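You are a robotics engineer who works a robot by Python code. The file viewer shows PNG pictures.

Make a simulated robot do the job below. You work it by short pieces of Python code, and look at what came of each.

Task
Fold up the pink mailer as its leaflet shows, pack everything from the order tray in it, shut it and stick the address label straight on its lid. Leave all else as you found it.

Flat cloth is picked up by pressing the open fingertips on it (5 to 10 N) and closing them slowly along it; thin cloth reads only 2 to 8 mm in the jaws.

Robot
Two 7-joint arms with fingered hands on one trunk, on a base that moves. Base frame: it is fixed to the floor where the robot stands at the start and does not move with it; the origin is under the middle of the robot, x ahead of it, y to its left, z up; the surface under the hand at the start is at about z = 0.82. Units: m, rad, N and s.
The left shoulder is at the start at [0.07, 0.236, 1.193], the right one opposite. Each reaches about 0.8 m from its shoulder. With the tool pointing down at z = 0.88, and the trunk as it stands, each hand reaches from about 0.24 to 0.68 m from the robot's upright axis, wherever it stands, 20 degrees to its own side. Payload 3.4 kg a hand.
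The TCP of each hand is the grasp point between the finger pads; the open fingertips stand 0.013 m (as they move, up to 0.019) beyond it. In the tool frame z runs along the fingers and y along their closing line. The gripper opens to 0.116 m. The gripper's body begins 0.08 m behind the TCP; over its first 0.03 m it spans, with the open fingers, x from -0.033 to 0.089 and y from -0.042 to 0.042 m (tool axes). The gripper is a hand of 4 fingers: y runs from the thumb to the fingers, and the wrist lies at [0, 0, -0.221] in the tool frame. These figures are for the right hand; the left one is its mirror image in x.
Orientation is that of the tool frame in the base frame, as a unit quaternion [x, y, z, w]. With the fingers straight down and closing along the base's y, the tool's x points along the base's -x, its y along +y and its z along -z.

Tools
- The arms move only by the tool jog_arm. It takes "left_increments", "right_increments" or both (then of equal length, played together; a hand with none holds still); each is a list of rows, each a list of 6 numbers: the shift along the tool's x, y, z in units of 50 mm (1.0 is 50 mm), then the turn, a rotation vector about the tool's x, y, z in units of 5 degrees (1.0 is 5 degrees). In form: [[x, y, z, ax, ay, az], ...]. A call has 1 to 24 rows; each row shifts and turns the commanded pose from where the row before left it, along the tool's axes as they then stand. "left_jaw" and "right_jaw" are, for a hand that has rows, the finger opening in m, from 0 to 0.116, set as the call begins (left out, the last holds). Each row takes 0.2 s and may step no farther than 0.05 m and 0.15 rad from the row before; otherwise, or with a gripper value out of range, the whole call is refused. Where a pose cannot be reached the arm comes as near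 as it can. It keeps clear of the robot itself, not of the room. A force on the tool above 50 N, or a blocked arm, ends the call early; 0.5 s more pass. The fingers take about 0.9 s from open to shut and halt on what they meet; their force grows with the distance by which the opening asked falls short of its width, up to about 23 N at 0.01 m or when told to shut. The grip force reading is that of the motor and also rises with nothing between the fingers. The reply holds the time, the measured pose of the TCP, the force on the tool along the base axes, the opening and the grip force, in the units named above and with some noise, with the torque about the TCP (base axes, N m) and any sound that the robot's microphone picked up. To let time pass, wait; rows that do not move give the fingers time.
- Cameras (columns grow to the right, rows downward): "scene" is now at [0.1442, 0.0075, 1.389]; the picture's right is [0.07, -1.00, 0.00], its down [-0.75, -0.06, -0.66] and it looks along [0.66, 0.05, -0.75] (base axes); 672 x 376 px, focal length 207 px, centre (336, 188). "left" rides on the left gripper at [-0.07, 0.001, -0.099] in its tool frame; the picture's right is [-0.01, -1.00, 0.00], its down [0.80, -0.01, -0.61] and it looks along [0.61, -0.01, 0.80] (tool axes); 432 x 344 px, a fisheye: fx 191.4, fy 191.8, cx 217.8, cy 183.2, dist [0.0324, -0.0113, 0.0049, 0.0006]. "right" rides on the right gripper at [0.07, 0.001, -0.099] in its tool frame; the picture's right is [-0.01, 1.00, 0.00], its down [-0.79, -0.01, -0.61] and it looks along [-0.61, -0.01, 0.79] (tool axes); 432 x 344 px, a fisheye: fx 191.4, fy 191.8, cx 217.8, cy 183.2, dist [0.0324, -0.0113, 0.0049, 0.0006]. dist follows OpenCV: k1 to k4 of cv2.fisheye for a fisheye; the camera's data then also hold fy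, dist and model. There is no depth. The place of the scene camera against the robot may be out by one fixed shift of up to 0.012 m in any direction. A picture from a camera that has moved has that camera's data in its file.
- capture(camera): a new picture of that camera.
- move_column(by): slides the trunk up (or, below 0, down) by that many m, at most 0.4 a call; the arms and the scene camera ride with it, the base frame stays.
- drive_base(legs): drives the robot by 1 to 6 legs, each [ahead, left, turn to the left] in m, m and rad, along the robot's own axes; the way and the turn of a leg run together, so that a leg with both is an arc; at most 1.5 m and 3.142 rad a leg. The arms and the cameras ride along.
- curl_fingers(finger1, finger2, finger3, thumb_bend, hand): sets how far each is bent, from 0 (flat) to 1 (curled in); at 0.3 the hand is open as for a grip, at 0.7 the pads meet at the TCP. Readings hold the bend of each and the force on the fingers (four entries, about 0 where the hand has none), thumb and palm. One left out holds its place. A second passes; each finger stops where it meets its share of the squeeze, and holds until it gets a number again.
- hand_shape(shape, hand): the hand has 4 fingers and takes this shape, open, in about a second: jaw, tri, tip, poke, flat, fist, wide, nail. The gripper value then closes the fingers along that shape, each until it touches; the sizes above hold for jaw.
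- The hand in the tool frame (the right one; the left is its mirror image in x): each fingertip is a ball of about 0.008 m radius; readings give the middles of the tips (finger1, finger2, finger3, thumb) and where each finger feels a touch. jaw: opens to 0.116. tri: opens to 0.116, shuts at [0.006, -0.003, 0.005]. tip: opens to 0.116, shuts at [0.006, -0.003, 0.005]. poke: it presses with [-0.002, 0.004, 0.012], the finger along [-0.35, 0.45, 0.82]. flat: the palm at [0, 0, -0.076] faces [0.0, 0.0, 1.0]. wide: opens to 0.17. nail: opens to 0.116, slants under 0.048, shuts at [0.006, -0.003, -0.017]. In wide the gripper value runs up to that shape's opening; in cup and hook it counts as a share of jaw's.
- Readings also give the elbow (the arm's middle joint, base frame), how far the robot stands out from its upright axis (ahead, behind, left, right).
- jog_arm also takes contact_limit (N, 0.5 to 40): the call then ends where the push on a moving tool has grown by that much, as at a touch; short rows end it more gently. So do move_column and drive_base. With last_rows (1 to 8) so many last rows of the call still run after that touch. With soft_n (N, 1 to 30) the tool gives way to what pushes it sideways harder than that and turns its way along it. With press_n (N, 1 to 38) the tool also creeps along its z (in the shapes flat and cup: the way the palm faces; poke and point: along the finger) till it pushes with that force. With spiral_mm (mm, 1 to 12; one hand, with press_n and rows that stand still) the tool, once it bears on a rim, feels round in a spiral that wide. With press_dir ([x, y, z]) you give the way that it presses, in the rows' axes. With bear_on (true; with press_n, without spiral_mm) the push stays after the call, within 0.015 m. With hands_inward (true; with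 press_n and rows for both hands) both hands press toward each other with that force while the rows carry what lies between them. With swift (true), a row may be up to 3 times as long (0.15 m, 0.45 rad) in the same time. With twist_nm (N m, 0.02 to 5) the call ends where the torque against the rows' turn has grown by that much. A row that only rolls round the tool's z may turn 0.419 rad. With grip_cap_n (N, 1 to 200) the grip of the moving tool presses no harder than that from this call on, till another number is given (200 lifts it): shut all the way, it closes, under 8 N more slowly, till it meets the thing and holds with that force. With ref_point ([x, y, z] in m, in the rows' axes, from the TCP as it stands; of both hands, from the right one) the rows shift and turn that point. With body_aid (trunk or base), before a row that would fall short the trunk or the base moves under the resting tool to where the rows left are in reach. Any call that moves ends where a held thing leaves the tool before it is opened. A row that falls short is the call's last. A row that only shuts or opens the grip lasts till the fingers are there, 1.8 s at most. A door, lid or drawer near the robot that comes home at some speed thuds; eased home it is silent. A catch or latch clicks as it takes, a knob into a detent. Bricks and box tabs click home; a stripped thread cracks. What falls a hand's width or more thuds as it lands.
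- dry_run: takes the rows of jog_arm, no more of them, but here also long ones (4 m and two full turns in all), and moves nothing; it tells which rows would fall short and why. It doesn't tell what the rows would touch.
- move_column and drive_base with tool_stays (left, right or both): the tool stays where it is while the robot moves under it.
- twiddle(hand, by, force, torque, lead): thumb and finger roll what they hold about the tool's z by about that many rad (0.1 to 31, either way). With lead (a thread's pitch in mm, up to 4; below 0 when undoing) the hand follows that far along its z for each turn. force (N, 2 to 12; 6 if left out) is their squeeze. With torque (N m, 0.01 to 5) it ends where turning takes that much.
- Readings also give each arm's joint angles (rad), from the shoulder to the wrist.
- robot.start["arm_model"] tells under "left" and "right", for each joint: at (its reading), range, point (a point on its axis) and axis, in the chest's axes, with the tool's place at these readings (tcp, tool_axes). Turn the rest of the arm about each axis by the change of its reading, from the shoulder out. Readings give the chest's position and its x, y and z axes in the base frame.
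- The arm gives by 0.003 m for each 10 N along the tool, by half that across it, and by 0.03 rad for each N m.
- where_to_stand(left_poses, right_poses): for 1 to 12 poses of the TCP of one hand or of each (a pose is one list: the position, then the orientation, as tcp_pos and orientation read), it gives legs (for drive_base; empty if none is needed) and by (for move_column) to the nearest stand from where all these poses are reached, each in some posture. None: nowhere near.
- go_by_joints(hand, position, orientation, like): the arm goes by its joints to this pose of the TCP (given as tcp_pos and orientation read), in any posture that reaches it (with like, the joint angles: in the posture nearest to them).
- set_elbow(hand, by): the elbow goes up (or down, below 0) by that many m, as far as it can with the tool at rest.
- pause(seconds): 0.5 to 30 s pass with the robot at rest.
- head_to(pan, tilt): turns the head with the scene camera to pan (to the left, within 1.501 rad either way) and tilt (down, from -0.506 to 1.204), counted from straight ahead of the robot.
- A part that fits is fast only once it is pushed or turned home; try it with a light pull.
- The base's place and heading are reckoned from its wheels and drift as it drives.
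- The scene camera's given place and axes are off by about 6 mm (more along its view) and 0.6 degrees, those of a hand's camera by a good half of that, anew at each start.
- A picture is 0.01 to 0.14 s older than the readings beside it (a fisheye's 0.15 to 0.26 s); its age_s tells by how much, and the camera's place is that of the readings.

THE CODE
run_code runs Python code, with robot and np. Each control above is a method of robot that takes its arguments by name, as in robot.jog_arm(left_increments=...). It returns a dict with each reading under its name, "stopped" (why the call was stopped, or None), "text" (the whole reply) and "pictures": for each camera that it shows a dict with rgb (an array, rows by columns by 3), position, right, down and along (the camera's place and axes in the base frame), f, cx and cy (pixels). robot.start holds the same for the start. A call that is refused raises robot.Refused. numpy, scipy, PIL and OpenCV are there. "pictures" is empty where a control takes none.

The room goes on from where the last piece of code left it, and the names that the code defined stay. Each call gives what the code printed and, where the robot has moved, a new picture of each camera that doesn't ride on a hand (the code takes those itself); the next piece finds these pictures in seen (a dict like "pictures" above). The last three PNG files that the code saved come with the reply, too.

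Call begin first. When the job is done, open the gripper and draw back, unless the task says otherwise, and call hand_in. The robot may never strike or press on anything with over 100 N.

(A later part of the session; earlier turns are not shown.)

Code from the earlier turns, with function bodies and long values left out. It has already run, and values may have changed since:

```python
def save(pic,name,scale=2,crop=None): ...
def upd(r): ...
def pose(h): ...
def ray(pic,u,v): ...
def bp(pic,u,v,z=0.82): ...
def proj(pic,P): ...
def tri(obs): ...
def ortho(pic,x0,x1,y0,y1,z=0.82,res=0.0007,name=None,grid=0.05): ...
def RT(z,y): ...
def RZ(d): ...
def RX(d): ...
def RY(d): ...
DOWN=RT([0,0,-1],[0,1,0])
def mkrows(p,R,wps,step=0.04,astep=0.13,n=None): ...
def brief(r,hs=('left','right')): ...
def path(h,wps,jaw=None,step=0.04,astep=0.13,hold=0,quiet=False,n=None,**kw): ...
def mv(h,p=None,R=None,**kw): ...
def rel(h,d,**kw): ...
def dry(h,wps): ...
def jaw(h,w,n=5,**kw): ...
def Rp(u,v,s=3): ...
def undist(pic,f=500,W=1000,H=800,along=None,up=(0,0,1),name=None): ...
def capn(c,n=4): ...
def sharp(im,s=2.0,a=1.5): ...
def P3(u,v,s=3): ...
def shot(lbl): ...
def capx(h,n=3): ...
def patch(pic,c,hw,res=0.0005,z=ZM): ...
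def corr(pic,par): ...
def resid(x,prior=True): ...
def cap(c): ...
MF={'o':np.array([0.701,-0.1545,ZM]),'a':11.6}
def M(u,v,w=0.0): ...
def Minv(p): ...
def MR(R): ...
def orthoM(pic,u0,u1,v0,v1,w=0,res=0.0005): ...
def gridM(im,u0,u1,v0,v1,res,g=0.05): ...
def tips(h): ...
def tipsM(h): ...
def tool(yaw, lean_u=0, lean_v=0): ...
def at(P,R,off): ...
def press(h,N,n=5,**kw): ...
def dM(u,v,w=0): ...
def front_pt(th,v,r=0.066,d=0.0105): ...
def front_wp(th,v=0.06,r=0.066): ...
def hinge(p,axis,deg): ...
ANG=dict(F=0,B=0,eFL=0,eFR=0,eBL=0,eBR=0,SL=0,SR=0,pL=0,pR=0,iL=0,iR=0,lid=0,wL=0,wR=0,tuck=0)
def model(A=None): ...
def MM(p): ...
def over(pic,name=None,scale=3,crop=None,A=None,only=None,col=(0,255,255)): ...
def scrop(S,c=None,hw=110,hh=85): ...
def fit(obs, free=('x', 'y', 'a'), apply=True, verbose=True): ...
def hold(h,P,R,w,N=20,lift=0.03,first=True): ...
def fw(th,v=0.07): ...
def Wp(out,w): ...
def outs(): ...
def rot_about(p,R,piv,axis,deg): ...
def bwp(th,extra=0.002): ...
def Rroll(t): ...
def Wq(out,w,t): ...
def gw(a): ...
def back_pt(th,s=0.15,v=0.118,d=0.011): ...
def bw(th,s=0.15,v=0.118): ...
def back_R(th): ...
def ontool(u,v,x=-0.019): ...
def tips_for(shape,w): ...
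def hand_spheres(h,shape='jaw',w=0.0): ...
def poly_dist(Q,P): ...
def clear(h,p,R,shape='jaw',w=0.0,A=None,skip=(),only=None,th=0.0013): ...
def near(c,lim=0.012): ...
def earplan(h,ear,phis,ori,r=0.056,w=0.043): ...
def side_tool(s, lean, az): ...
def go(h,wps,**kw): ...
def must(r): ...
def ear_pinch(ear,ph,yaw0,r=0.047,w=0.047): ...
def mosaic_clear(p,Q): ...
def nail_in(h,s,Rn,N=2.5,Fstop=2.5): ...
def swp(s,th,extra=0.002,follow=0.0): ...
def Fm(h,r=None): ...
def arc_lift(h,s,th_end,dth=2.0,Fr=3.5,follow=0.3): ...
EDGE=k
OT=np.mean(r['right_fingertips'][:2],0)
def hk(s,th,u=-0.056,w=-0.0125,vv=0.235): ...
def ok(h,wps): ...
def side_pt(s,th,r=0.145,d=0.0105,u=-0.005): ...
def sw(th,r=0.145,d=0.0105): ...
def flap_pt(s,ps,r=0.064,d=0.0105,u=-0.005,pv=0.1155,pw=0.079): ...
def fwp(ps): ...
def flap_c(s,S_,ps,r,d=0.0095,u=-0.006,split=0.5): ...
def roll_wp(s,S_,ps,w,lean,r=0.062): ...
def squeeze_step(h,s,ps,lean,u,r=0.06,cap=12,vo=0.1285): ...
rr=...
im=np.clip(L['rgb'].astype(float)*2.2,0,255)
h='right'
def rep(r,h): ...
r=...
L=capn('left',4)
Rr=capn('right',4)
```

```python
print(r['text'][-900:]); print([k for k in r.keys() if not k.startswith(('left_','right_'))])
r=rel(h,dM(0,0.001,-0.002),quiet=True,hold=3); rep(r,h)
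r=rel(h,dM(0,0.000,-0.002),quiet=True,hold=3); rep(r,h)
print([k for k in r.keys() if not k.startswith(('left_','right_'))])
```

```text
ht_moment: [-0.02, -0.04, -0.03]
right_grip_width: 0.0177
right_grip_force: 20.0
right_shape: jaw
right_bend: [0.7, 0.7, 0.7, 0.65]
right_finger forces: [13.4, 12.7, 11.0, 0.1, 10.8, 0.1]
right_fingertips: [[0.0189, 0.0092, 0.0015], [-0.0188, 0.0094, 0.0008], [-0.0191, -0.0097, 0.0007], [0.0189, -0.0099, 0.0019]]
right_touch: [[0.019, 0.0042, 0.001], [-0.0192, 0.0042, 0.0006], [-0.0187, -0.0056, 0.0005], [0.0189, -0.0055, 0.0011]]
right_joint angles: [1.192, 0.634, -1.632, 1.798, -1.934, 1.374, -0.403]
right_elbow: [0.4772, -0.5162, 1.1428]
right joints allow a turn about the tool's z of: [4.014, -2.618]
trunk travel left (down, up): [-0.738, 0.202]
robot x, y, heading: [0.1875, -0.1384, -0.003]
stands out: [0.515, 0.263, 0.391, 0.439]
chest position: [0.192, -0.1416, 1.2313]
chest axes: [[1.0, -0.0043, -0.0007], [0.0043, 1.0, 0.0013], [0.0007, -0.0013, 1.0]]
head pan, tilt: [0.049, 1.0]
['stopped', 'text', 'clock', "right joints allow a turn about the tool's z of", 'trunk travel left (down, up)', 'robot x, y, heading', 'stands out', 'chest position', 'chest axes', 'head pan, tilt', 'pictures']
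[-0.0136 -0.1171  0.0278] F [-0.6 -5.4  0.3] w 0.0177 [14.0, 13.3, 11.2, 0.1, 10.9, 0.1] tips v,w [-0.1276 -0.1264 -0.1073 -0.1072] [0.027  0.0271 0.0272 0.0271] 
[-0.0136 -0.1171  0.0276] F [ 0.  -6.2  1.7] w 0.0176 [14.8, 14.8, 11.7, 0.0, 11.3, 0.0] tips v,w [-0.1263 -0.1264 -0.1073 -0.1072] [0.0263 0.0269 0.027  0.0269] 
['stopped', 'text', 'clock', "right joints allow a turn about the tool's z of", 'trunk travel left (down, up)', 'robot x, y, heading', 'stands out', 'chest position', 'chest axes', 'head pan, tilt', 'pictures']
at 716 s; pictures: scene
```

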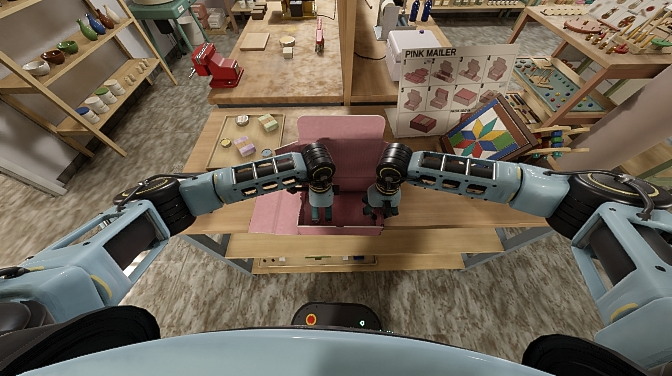

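```python
r=upd(robot.jog_arm(right_increments=[[0.]*6]*8,press_n=12)); rep(r,h)
r=rel(h,dM(0,-0.001,0.003),quiet=True,hold=2); rep(r,h)
for w in (0.010,0.015,0.020,0.026):
    r=upd(robot.jog_arm(right_increments=[[0.]*6]*3,right_jaw=w)); print(w,end=' '); rep(r,h)
L=capn('left',4)
save(np.clip(L['rgb'].astype(float)*2.2,0,255),'l.png',8,(140,235,300,295))
Rr=capn('right',4)
save(np.clip(Rr['rgb'].astype(float)*2.2,0,255),'r.png',3,(60,0,400,320))
```

```text
[-0.0133 -0.1167  0.0257] F [ -0.9 -11.3  13.7] w 0.0183 [17.6, 17.4, 12.3, 0.0, 11.8, 0.0] tips v,w [-0.1259 -0.1257 -0.107  -0.1068] [0.0244 0.025  0.0251 0.025 ] 
   >> heard: click, click
[-0.0133 -0.117   0.0261] F [-1.5 -6.7  3.3] w 0.0183 [15.4, 14.8, 12.5, 0.1, 11.8, 0.0] tips v,w [-0.1262 -0.126  -0.1073 -0.1074] [0.0248 0.0254 0.0255 0.0252] 
0.01 [-0.0133 -0.1182  0.0278] F [ 0.7 -3.2  0.3] w 0.0178 [12.4, 12.7, 11.9, 0.1, 10.1, 0.0] tips v,w [-0.1274 -0.1272 -0.1079 -0.107 ] [0.0264 0.0271 0.0263 0.0256] 
   >> heard: click, click
0.015 [-0.0134 -0.1186  0.0276] F [-0.2 -3.6 -0.1] w 0.0188 [2.0, 1.9, 0.1, 0.1, 0.2, 0.1] tips v,w [-0.1287 -0.1284 -0.1042 -0.1047] [0.0274 0.0263 0.0248 0.0253] 
0.02 [-0.0138 -0.1191  0.0274] F [-0.2  0.4 -0.2] w 0.0191 [0.1, 0.0, 0.0, 0.1, 0.0, 0.1] tips v,w [-0.1372 -0.1367 -0.101  -0.1011] [0.0223 0.0221 0.0225 0.0217] 
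   >> heard: click, click
0.026 [-0.0138 -0.1192  0.0274] F [-0.3 -0.4  0.1] w 0.0247 [0.0, 0.0, 0.1, 0.0, 0.0, 0.0] tips v,w [-0.1401 -0.1407 -0.0977 -0.0986] [0.022  0.0226 0.0221 0.0225]
at 724 s; pictures: scene, l.png, r.png
```

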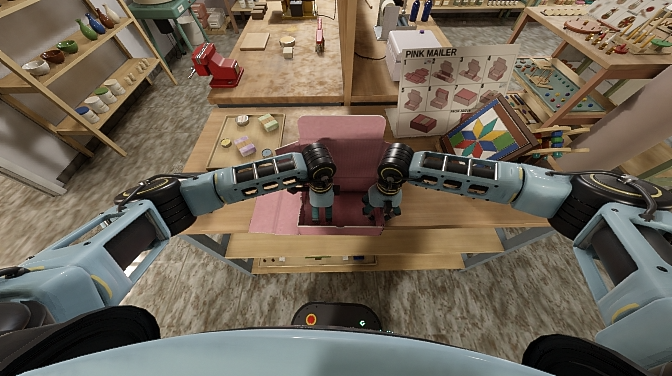

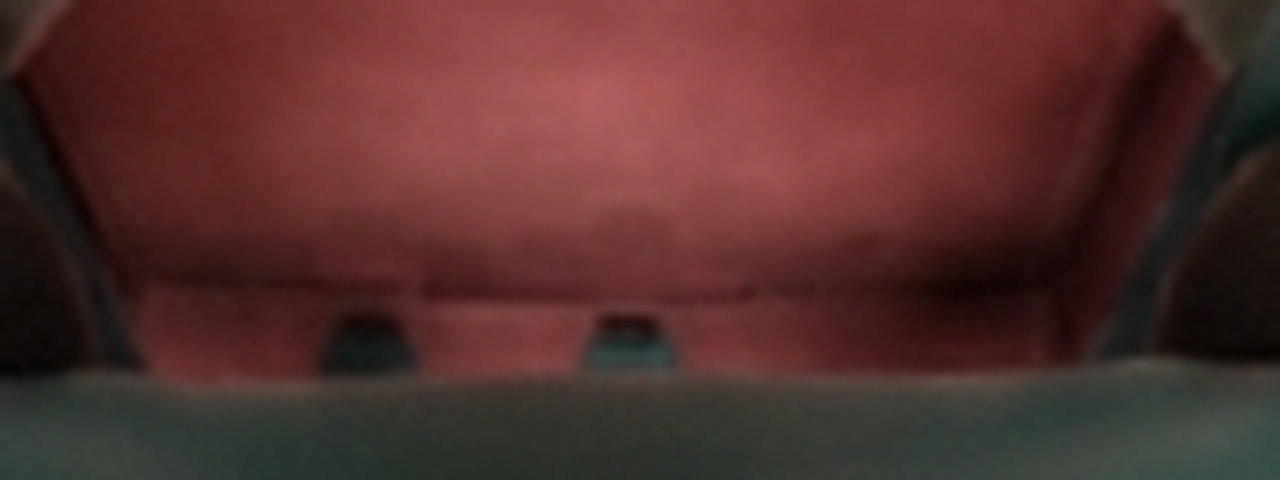

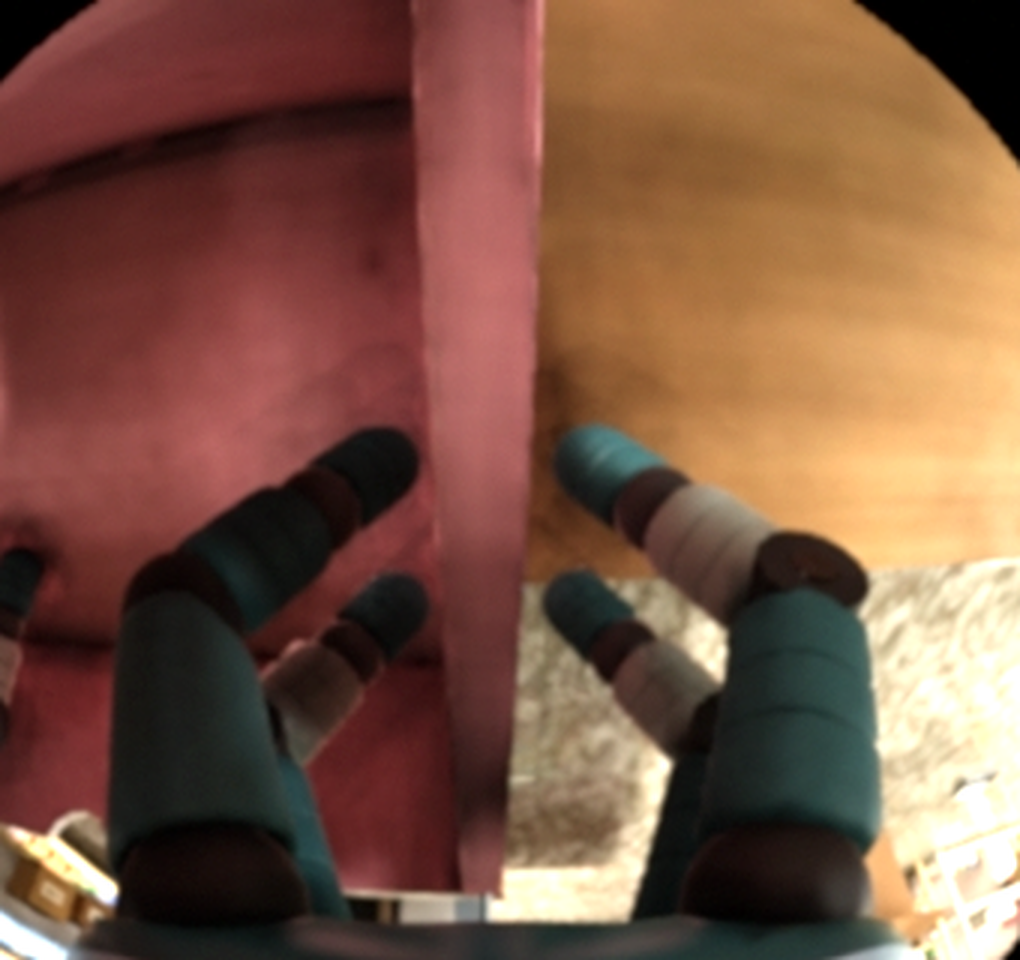

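```python
h='right'
r=rel(h,[0,0,0.0],quiet=True,jaw=0.04,hold=2,grip_cap_n=200)
r=rel(h,[0,0,0.085],quiet=True); rep(r,h)
r=mv(h,M(0,-0.1165,0.105),tool(180),jaw=0.0,quiet=True,hold=3); rep(r,h)
r=mv(h,M(0,-0.1165,0.075),tool(180),quiet=True,step=0.005,contact_limit=2); rep(r,h)
r=upd(robot.jog_arm(right_increments=[[0.]*6]*6,press_n=14)); rep(r,h)
r=rel(h,[0,0,0.04],quiet=True,hold=2); rep(r,h)
Rr=capn('right',3); save(np.clip(Rr['rgb'].astype(float)*1.6,0,255),'r.png',2)
L=capn('left',4)
save(np.clip(L['rgb'].astype(float)*2.2,0,255),'l.png',8,(140,235,300,295))
```

```text
[-0.0145 -0.1156  0.1112] F [-0.4 -0.5  0. ] w 0.0385 [0.1, 0.0, 0.0, 0.0, 0.0, 0.0] tips v,w [-0.1442 -0.1437 -0.0868 -0.0882] [0.1059 0.1066 0.1062 0.1064] 
[ 0.0007 -0.1163  0.1044] F [ 0.5 -0.3 -0.6] w 0.001 [0.1, 0.0, 0.0, 0.1, 0.0, 0.0] tips v,w [-0.1279 -0.1256 -0.1039 -0.1096] [0.1003 0.0992 0.0995 0.0997] 
t=729.1 STOPPED: stopped in row 5 (right hand): the force on the tool changed by as much as was asked; the commanded pose now lies on the row's line, as far along as the tool got 
 R p=[ 0.6227 -0.2499  0.9096] z=[ 0. -0. -1.] y=[ 0.04 -1.    0.  ] F=[ 0.5 -0.7  1.6] w=0.0000 gf=22.8 ff=[0.0, 0.0, 0.0, 0.0, 0.0, 0.0]
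  >> right joints allow a turn about the tool's z of: [3.491, -2.618]
  >> stopped in row 5 (right hand): the force on the tool changed by as much as was asked; the commanded pose now lies on the row's line, as far along as the tool got
[ 0.0014 -0.1172  0.0881] F [ 0.5 -0.7  1.6] w 0.0 [0.0, 0.0, 0.0, 0.0, 0.0, 0.0] tips v,w [-0.1247 -0.1202 -0.1111 -0.114 ] [0.0844 0.0837 0.0841 0.0845] stopped in row 5 (right hand): the force on the tool changed by as much as was asked; the commanded pose now lies on the row's line, as far along as the tool got
   >> stopped in row 5 (right hand): the force on the tool changed by as much as was asked; the commanded pose now lies on the row's line, as far along as the tool got
[ 0.0014 -0.1167  0.0877] F [ 0.   0.3 14.9] w 0.0 [0.0, 0.1, 0.1, 0.0, 0.1, 0.0] tips v,w [-0.1241 -0.1197 -0.1106 -0.1134] [0.084  0.0832 0.0836 0.0842] 
[-0.0012 -0.1169  0.1231] F [-0.8  0.4  0. ] w 0.0 [0.0, 0.0, 0.0, 0.0, 0.0, 0.0] tips v,w [-0.1245 -0.1199 -0.1108 -0.1138] [0.1194 0.1186 0.119  0.1196]
at 731 s; pictures: scene, r.png, l.png
```

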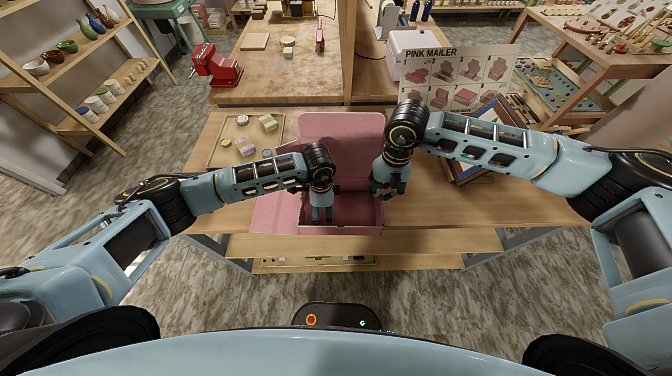

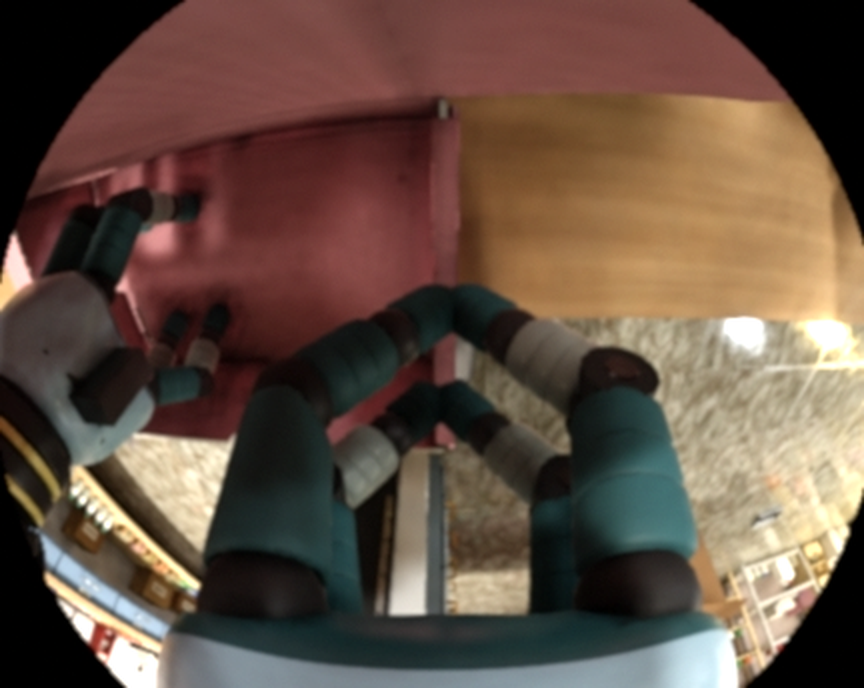

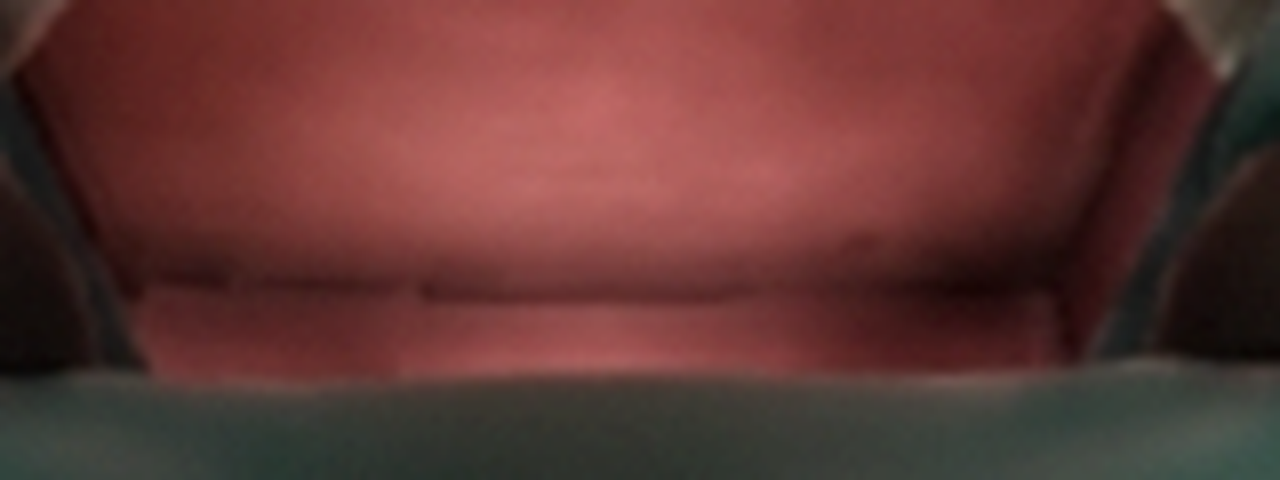

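```python
ANG.update(SR=90,pR=90,iR=90,eFR=90,eBR=90)
r=rel('left',[0,0,0.11],quiet=True); rep(r,'left')
r=go('left',[(M(-0.06,0.16,0.17),tool(90))],quiet=True); rep(r,'left')
h='right'
r=go(h,[(M(-0.03,-0.10,0.15),tool(150)),(M(-0.0795,-0.02,0.15),tool(90))],jaw=0.036,quiet=True); rep(r,h)
r=mv(h,M(-0.0795,-0.0,0.11),tool(90),quiet=True,hold=2); rep(r,h)
Rr=capn('right',2); S=capn('scene',3); L=capn('left',2)
over(Rr,'r.png',2); over(S,'s.png',4,(220,90,440,260)); over(L,'l.png',2)
```

```text
[0.0022 0.0496 0.1126] F [ 0.2 -0.9  1.4] w 0.0602 [0.1, 0.1, 0.0, 0.0, 0.0, 0.0] tips v,w [0.0692 0.0308 0.0319 0.0668] [0.1082 0.1076 0.1068 0.1087] 
[-0.0595  0.1588  0.1706] F [-0.1 -0.1 -0.6] w 0.0602 [0.0, 0.0, 0.1, 0.0, 0.1, 0.0] tips v,w [0.1784 0.14   0.1412 0.1761] [0.1663 0.1655 0.1647 0.1668] 
[-0.0809 -0.0212  0.1493] F [-0.3  0.4 -0.2] w 0.0356 [0.0, 0.0, 0.0, 0.0, 0.0, 0.0] tips v,w [-0.0404 -0.0022 -0.0023 -0.0396] [0.1445 0.1441 0.1444 0.1455] 
[-0.0805  0.0001  0.1106] F [ 1.3 -0.6 -0.7] w 0.0356 [0.0, 0.0, 0.1, 0.1, 0.0, 0.1] tips v,w [-0.019   0.0192  0.019  -0.0183] [0.1058 0.1056 0.1057 0.1066]
at 739 s; pictures: scene, r.png, s.png, l.png
```

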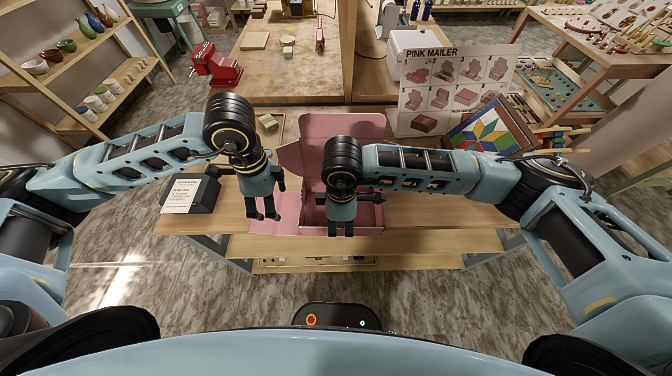

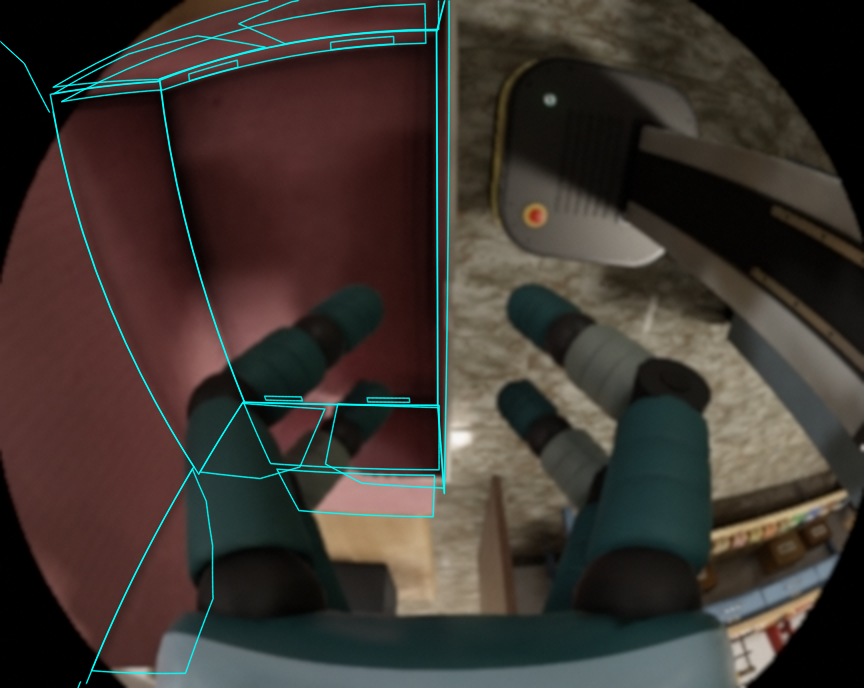

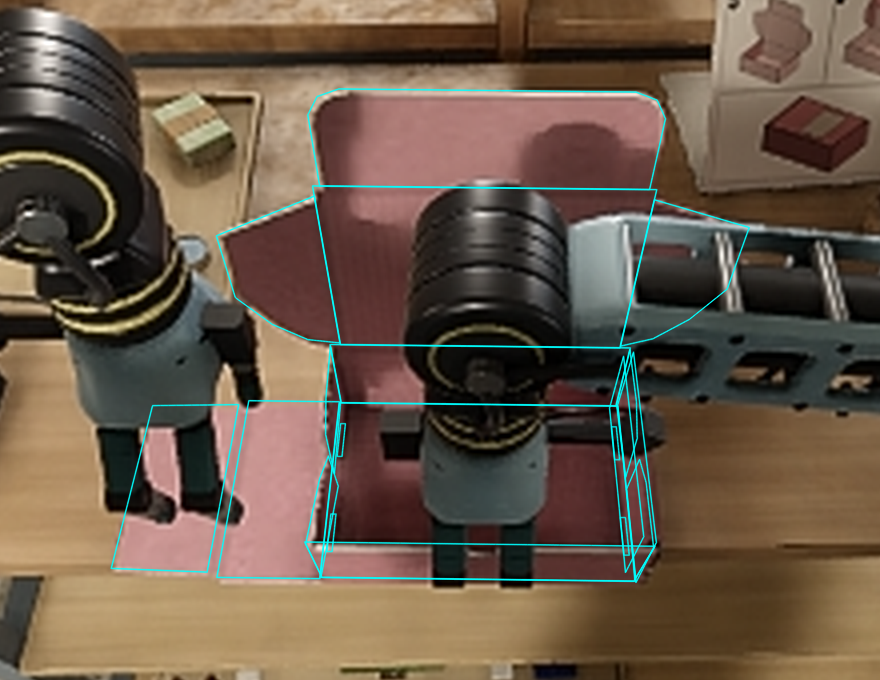

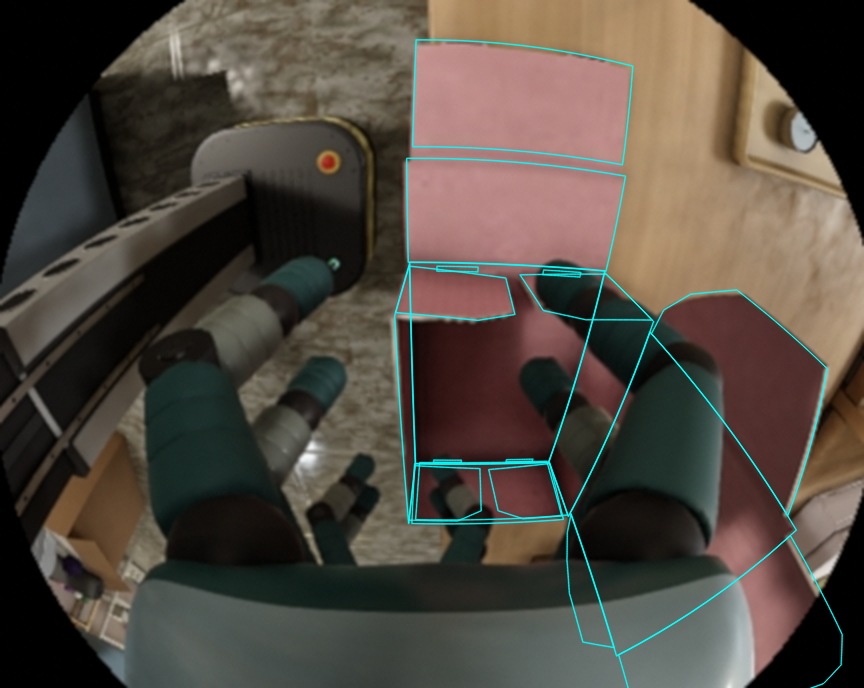

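```python
h='right'
r=mv(h,M(-0.080,0.0,0.04),tool(90),quiet=True,step=0.02,contact_limit=4); rep(r,h)
r=jaw(h,0.0,n=6,grip_cap_n=10); rep(r,h)
p,R=pose(h); da=4.4
wps=[rot_about(p,R,M(0,0,0),[0,0,1.],da*k/4) for k in range(1,5)]
r=path(h,wps,n=2,hold=3,quiet=True); rep(r,h)
MF['a']+=da
r=jaw(h,0.036,n=4,grip_cap_n=200)
r=rel(h,[0,0,0.08],quiet=True,hold=2)
S=capn('scene',3); L=capn('left',3)
over(S,'s.png',4,(220,90,440,260)); over(L,'l.png',3)
```

```text
[-0.0795  0.0007  0.0411] F [ 0.3 -0.   0.4] w 0.0356 [0.0, 0.0, 0.1, 0.0, 0.0, 0.0] tips v,w [-0.0182  0.02    0.0193 -0.018 ] [0.0361 0.0358 0.0364 0.0374] 
t=744.4 
 R p=[ 0.5369 -0.1361  0.8621] z=[ 0.01 -0.   -1.  ] y=[-1.   -0.03 -0.01] F=[ 0.5 -0.1 -0.5] w=0.0016 gf=10.4 ff=[9.8, 7.9, 9.6, 0.0, 8.1, 0.1]
  >> right joints allow a turn about the tool's z of: [2.094, -4.538]
[-0.0796  0.0002  0.0406] F [ 0.5 -0.1 -0.5] w 0.0016 [9.8, 7.9, 9.6, 0.0, 8.1, 0.1] tips v,w [-0.019   0.0194  0.0192 -0.0189] [0.036  0.0366 0.0364 0.0363] 
[-0.0785 -0.0055  0.0409] F [-1.4 -0.4  0.4] w 0.0012 [9.6, 8.2, 9.4, 0.0, 8.3, 0.1] tips v,w [-0.025   0.0133  0.0141 -0.0239] [0.0363 0.037  0.0367 0.0365] 
t=748.5 
 R p=[ 0.5382 -0.1416  0.8624] z=[ 0.  0. -1.] y=[-0.99 -0.11 -0.  ] F=[0.5 0.5 0.1] w=0.0368 gf=0.0 ff=[0.0, 0.0, 0.0, 0.1, 0.0, 0.0]
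  >> right joints allow a turn about the tool's z of: [2.094, -4.538]
at 750 s; pictures: scene, s.png, l.png
```

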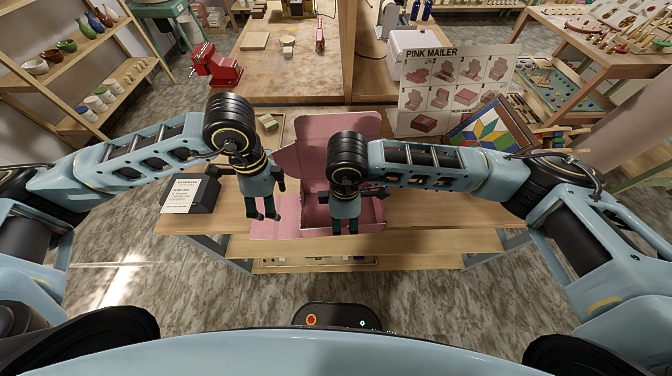

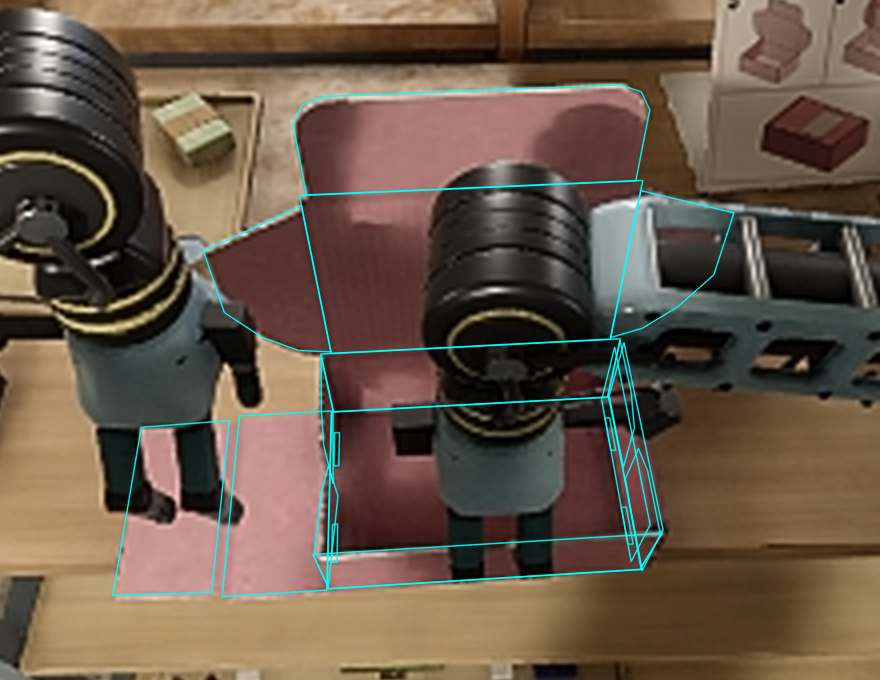

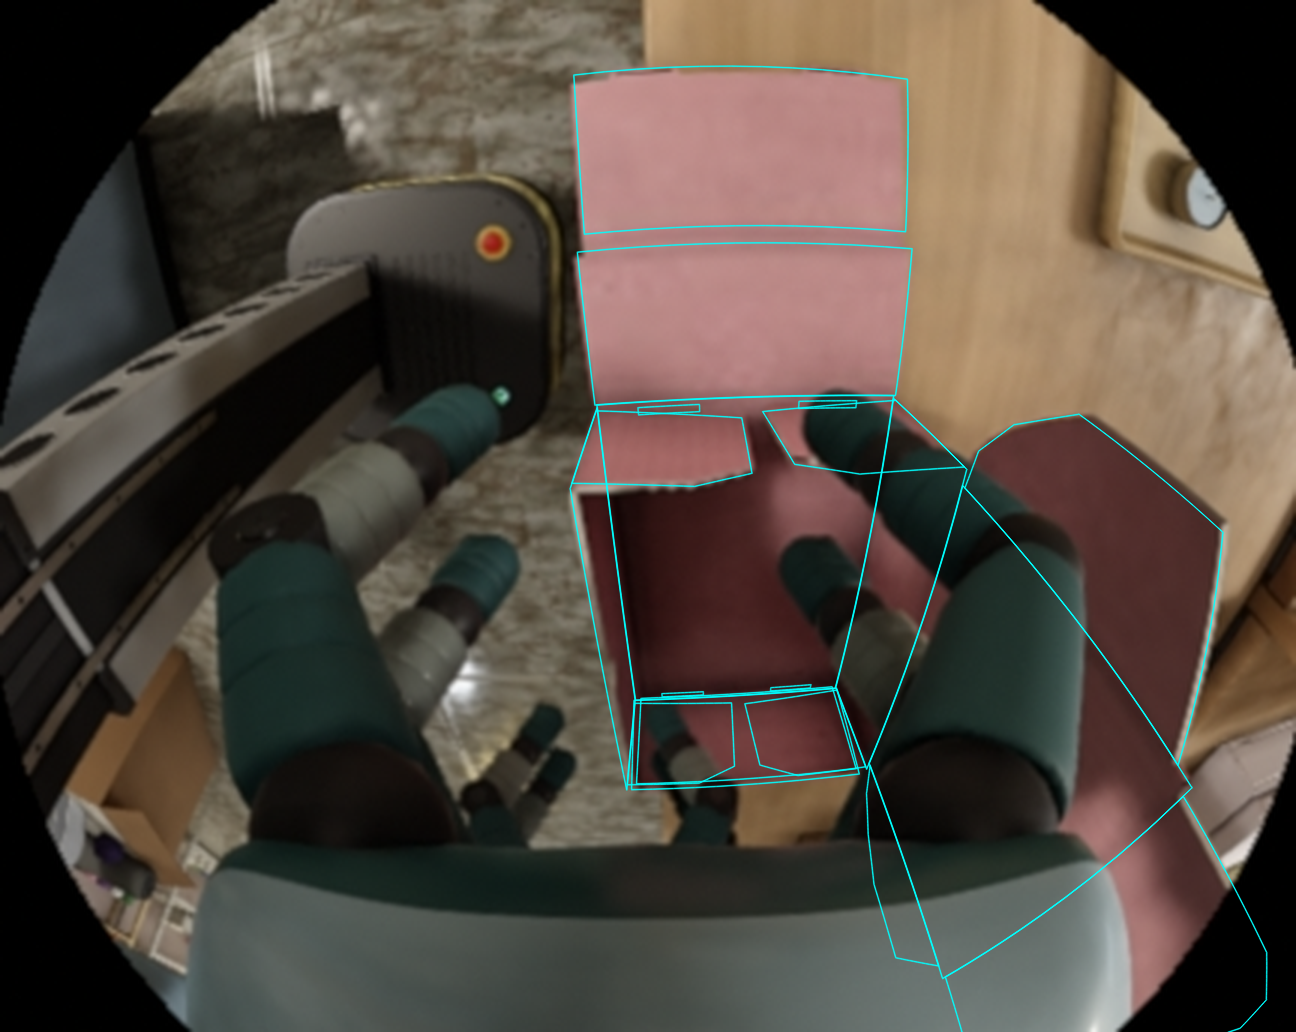

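```python
r=rel('right',[0,0,0.01],quiet=True)
r=mv('right',M(0.0,-0.05,0.125),tool(90),jaw=0.06,quiet=True)
r=hold('right',M(0.002,-0.05,0.005),tool(90),0.06,N=26,first=False)
print('OT',OT,'EDGE',EDGE)
r=upd(robot.hand_shape(shape='nail',hand='left')); r=jaw('left',0.044,n=4); print(r['left_fingertips'])
OT_R=np.array(OT); OT=OT_R*np.array([-1,1,1])
Rh=RZ(MF['a'])*RZ(-12)*RY(-28)*RZ(90)*DOWN
for u,w in ((-0.095,0.05),(-0.095,-0.012),(-0.06,-0.012)):
    p,Q=hk(1,0,u,w); T=p+Q.apply(np.array(r['left_fingertips']))
    print(u,w,np.array([Minv(t) for t in T]).round(4).tolist(),'edge clearance',(0.5535-0.0791*T[:,1]-T[:,0]).round(4))
```

```text
t=755.7 
 R p=[ 0.6248 -0.1815  0.836 ] z=[ 0.  0. -1.] y=[-0.99 -0.12 -0.  ] F=[-0.1 -1.5 26.3] w=0.0597 gf=0.0 ff=[12.4, 5.5, 1.6, 0.1, 8.1, 0.0]
  >> right joints allow a turn about the tool's z of: [2.443, -4.189]
[[-0.036  -0.0683  0.01  ]
 [-0.0351 -0.0299  0.0108]
 [ 0.041  -0.031   0.011 ]
 [ 0.0408 -0.0685  0.0103]]
OT [ 0.      0.0271 -0.0153] EDGE [-0.0791  0.5535]
t=759.6 
 L p=[0.5499 0.0234 0.9917] z=[ 0.  0. -1.] y=[-1.   -0.04 -0.  ] F=[ 0.6  0.8 -0.5] w=0.0444 gf=0.1 ff=[0.1, 0.0, 0.0, 0.0, 0.1, 0.0]
  >> left joints allow a turn about the tool's z of: [4.189, -1.745]
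[[-0.0177, 0.0286, -0.0144], [0.0189, 0.0273, -0.0148], [0.0195, -0.0264, -0.0132], [-0.0191, -0.0272, -0.0144]]
-0.095 0.05 [[-0.0922, 0.2525, 0.0485], [-0.0989, 0.2165, 0.0494], [-0.0519, 0.2059, 0.0732], [-0.0438, 0.2436, 0.0747]] edge clearance [0.0502 0.0555 0.0079 0.0013]
-0.095 -0.012 [[-0.0922, 0.2525, -0.0135], [-0.0989, 0.2165, -0.0126], [-0.0519, 0.2059, 0.0112], [-0.0438, 0.2436, 0.0127]] edge clearance [0.0502 0.0555 0.0079 0.0013]
-0.06 -0.012 [[-0.0572, 0.2525, -0.0135], [-0.0639, 0.2165, -0.0126], [-0.0169, 0.2059, 0.0112], [-0.0088, 0.2436, 0.0127]] edge clearance [ 0.0151  0.0204 -0.0271 -0.0338]
at 760 s; pictures: scene
```

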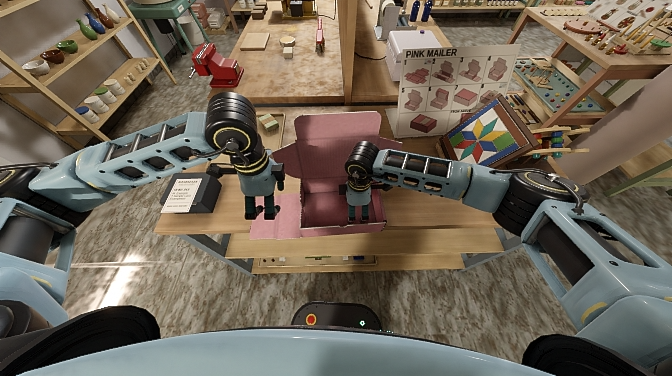

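```python
h='left'
r=go(h,[hk(1,0,-0.095,0.06)],quiet=True); rep(r,h)
r=go(h,[hk(1,0,-0.097,0.012)],quiet=True,step=0.02); rep(r,h)
r=go(h,[hk(1,0,-0.097,-0.012)],quiet=True,step=0.006,contact_limit=3); rep(r,h)
if not r['stopped']:
    r=go(h,[hk(1,0,-0.060,-0.012)],quiet=True,step=0.006,contact_limit=3); rep(r,h)
print(tipsM(h).round(4))
L=capn('left',2); over(L,'l.png',2)
```

```text
Traceback (most recent call last):
  File "code94", line 2, in <module>
    r=go(h,[hk(1,0,-0.095,0.06)],quiet=True); rep(r,h)
  File "code46", line 10, in go
    if 'every row is in reach' not in t: raise RuntimeError(t[:500])
                                         ^^^^^^^^^^^^^^^^^^^^^^^^^^^
RuntimeError: left hand would fall short: row 5, 6, 7 (row 5: joint 4 at its end (1 is at the shoulder); short by 0.016 m and 0.07 rad; the last pose is in reach with the trunk moved by 0.05 m; with body_aid the robot looks for a place from which the rows are in reach)
left fingertips at the last pose, as now bent (base frame): [[0.495, 0.108, 0.88], [0.492, 0.07, 0.882], [0.54, 0.066, 0.906], [0.543, 0.104, 0.907]]
at 760 s; pictures: scene
```

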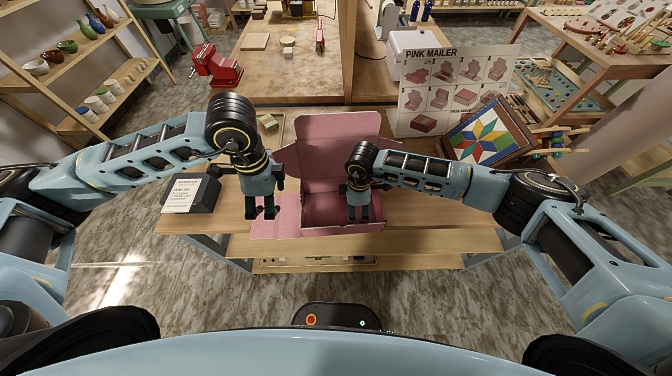

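```python
r=rel('right',[0,0,0.015],quiet=True,hold=1); rep(r,'right')
r=upd(robot.drive_base(legs=[[-0.07,0,0]],tool_stays='both')); brief(r); print(r['robot x, y, heading'],r['chest position'])
S=capn('scene',3); L=capn('left',3); Rr=capn('right',3)
over(S,'s.png',4,(220,70,440,240)); over(L,'l.png',3); over(Rr,'r.png',2)
```

```text
[ 0.0024 -0.049   0.0202] F [ 0.4 -0.6 -0.8] w 0.0597 [0.0, 0.0, 0.0, 0.0, 0.0, 0.1] tips v,w [-0.0682 -0.0297 -0.0306 -0.0669] [0.0148 0.0157 0.0155 0.0146] 
t=762.6 
 L p=[0.5521 0.0224 0.9903] z=[-0.  0. -1.] y=[-1.   -0.04  0.  ] F=[-0.2 -1.1 -1.4] w=0.0444 gf=0.1 ff=[0.1, 0.0, 0.0, 0.0, 0.0, 0.1]
 R p=[ 0.627  -0.1817  0.8399] z=[ 0.  0. -1.] y=[-0.99 -0.12 -0.  ] F=[ 0.4 -0.3  0.7] w=0.0602 gf=0.1 ff=[0.0, 0.0, 0.0, 0.0, 0.1, 0.0]
[0.1222, -0.1385, -0.003] [0.1257, -0.1387, 1.2324]
at 763 s; pictures: scene, s.png, l.png, r.png
```

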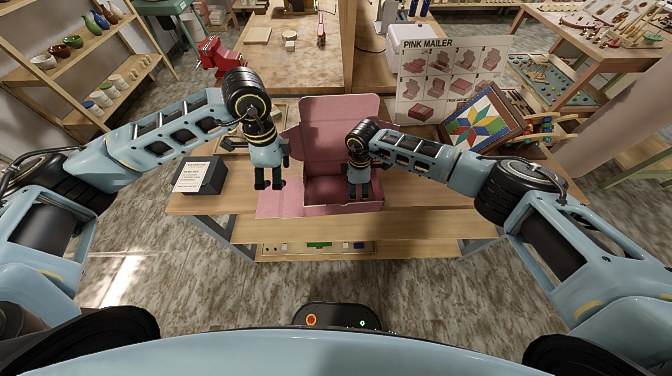

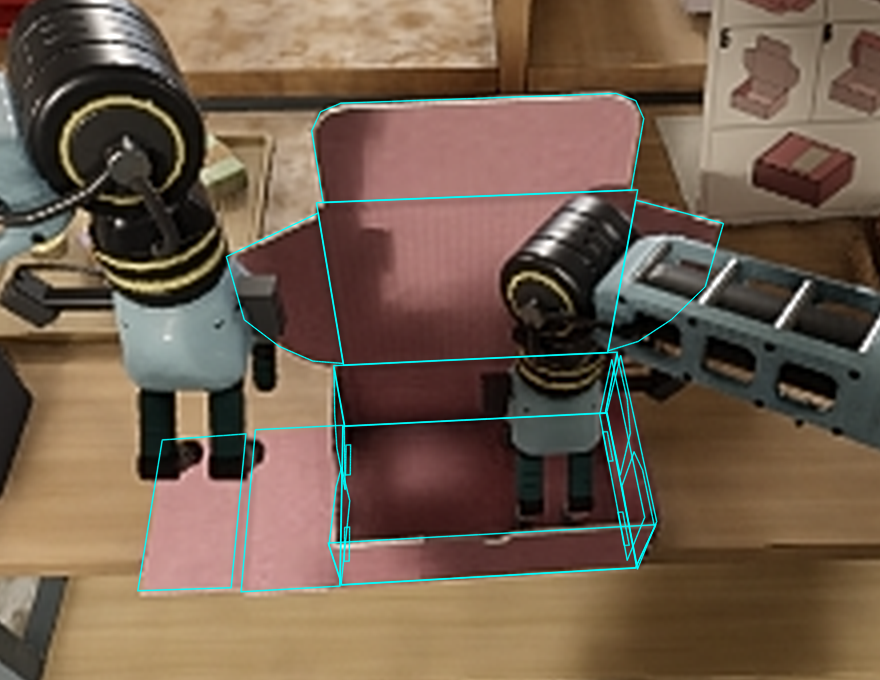

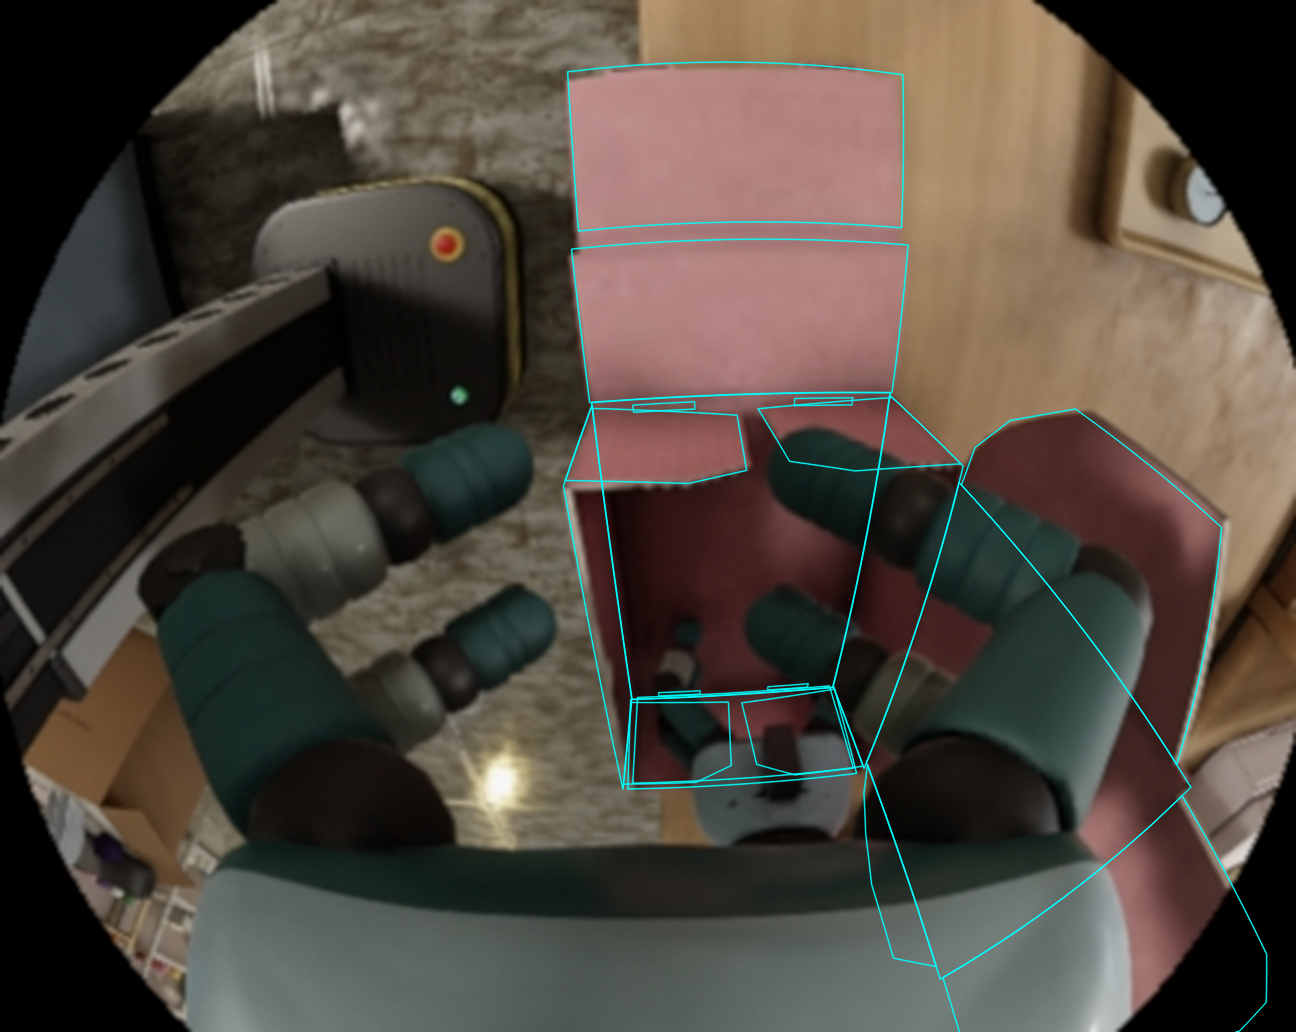

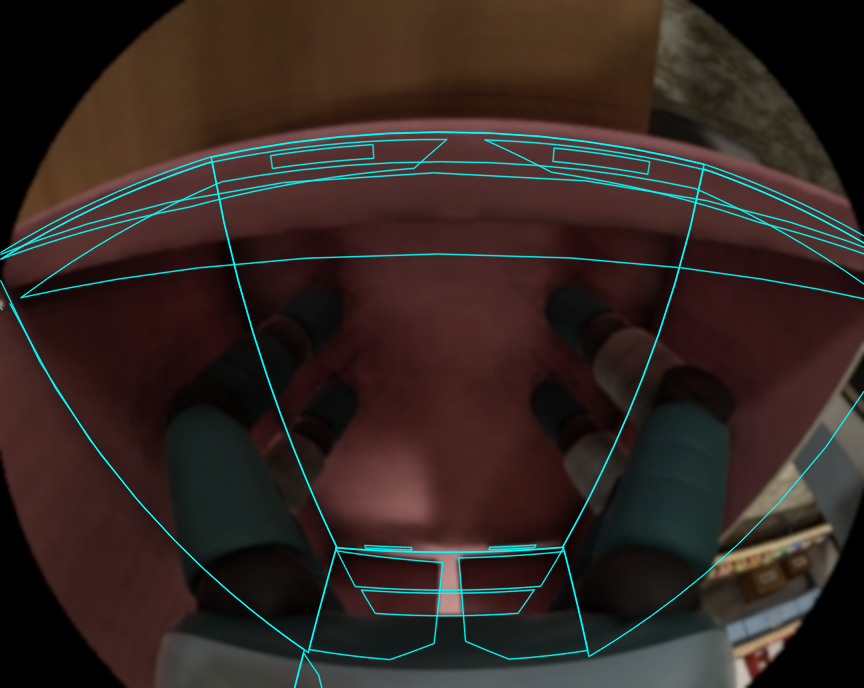

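```python
MF['o']=MF['o']+np.array([0.0008,-0.0008,0])
r=mv('right',M(0.002,-0.05,0.005),tool(90),quiet=True,step=0.005,contact_limit=2)
r=press('right',26,n=6,bear_on=True)
h='left'
r=go(h,[hk(1,0,-0.095,0.06)],quiet=True); rep(r,h)
r=go(h,[hk(1,0,-0.097,0.012)],quiet=True,step=0.02); rep(r,h)
r=go(h,[hk(1,0,-0.097,-0.012)],quiet=True,step=0.006,contact_limit=3); rep(r,h)
if not r['stopped']:
    r=go(h,[hk(1,0,-0.060,-0.012)],quiet=True,step=0.006,contact_limit=3); rep(r,h)
print(tipsM(h).round(4))
L=capn('left',2); over(L,'l.png',2)
```

```text
t=763.8 STOPPED: stopped in row 3 (right hand): the force on the tool changed by as much as was asked; the commanded pose now lies on the row's line, as far along as the tool got 
 R p=[ 0.6267 -0.182   0.8364] z=[ 0. -0. -1.] y=[-0.99 -0.12  0.  ] F=[ 0.2 -0.5 -0.1] w=0.0600 gf=0.0 ff=[0.1, 0.0, 0.0, 0.1, 0.1, 0.1]
  >> right joints allow a turn about the tool's z of: [2.443, -3.84]
  >> stopped in row 3 (right hand): the force on the tool changed by as much as was asked; the commanded pose now lies on the row's line, as far along as the tool got
t=765.4 
 R p=[ 0.6268 -0.1816  0.836 ] z=[ 0. -0. -1.] y=[-0.99 -0.12 -0.  ] F=[ 0.3 -2.4 28.4] w=0.0603 gf=0.0 ff=[8.5, 9.4, 0.9, 0.0, 9.2, 0.1]
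  >> right joints allow a turn about the tool's z of: [2.443, -3.84]
[-0.0626  0.2295  0.0597] F [-0.1  0.3 -0.9] w 0.0444 [0.1, 0.0, 0.1, 0.1, 0.0, 0.0] tips v,w [0.2534 0.2174 0.2069 0.2446] [0.0591 0.0601 0.0837 0.0851] 
[-0.068   0.2277  0.0099] F [ 0.1  0.1 -0.6] w 0.0444 [0.0, 0.0, 0.0, 0.0, 0.0, 0.0] tips v,w [0.2516 0.2156 0.2051 0.2428] [0.0093 0.0103 0.0339 0.0353] 
[-0.0685  0.2283 -0.0135] F [ 0.4  0.7 -0.6] w 0.0444 [0.0, 0.0, 0.1, 0.1, 0.0, 0.1] tips v,w [0.2523 0.2163 0.2058 0.2435] [-0.0144 -0.0134  0.0107  0.0121] 
[-0.0287  0.2281 -0.013 ] F [-0.6  1.  -0.1] w 0.0443 [0.9, 0.1, 0.0, 0.0, 0.7, 0.0] tips v,w [0.2521 0.2161 0.2053 0.243 ] [-0.0135 -0.0128  0.0108  0.0126] 
[[-0.0564  0.2521 -0.0135]
 [-0.063   0.2161 -0.0128]
 [-0.016   0.2053  0.0108]
 [-0.0078  0.243   0.0126]]
at 772 s; pictures: scene, l.png
```

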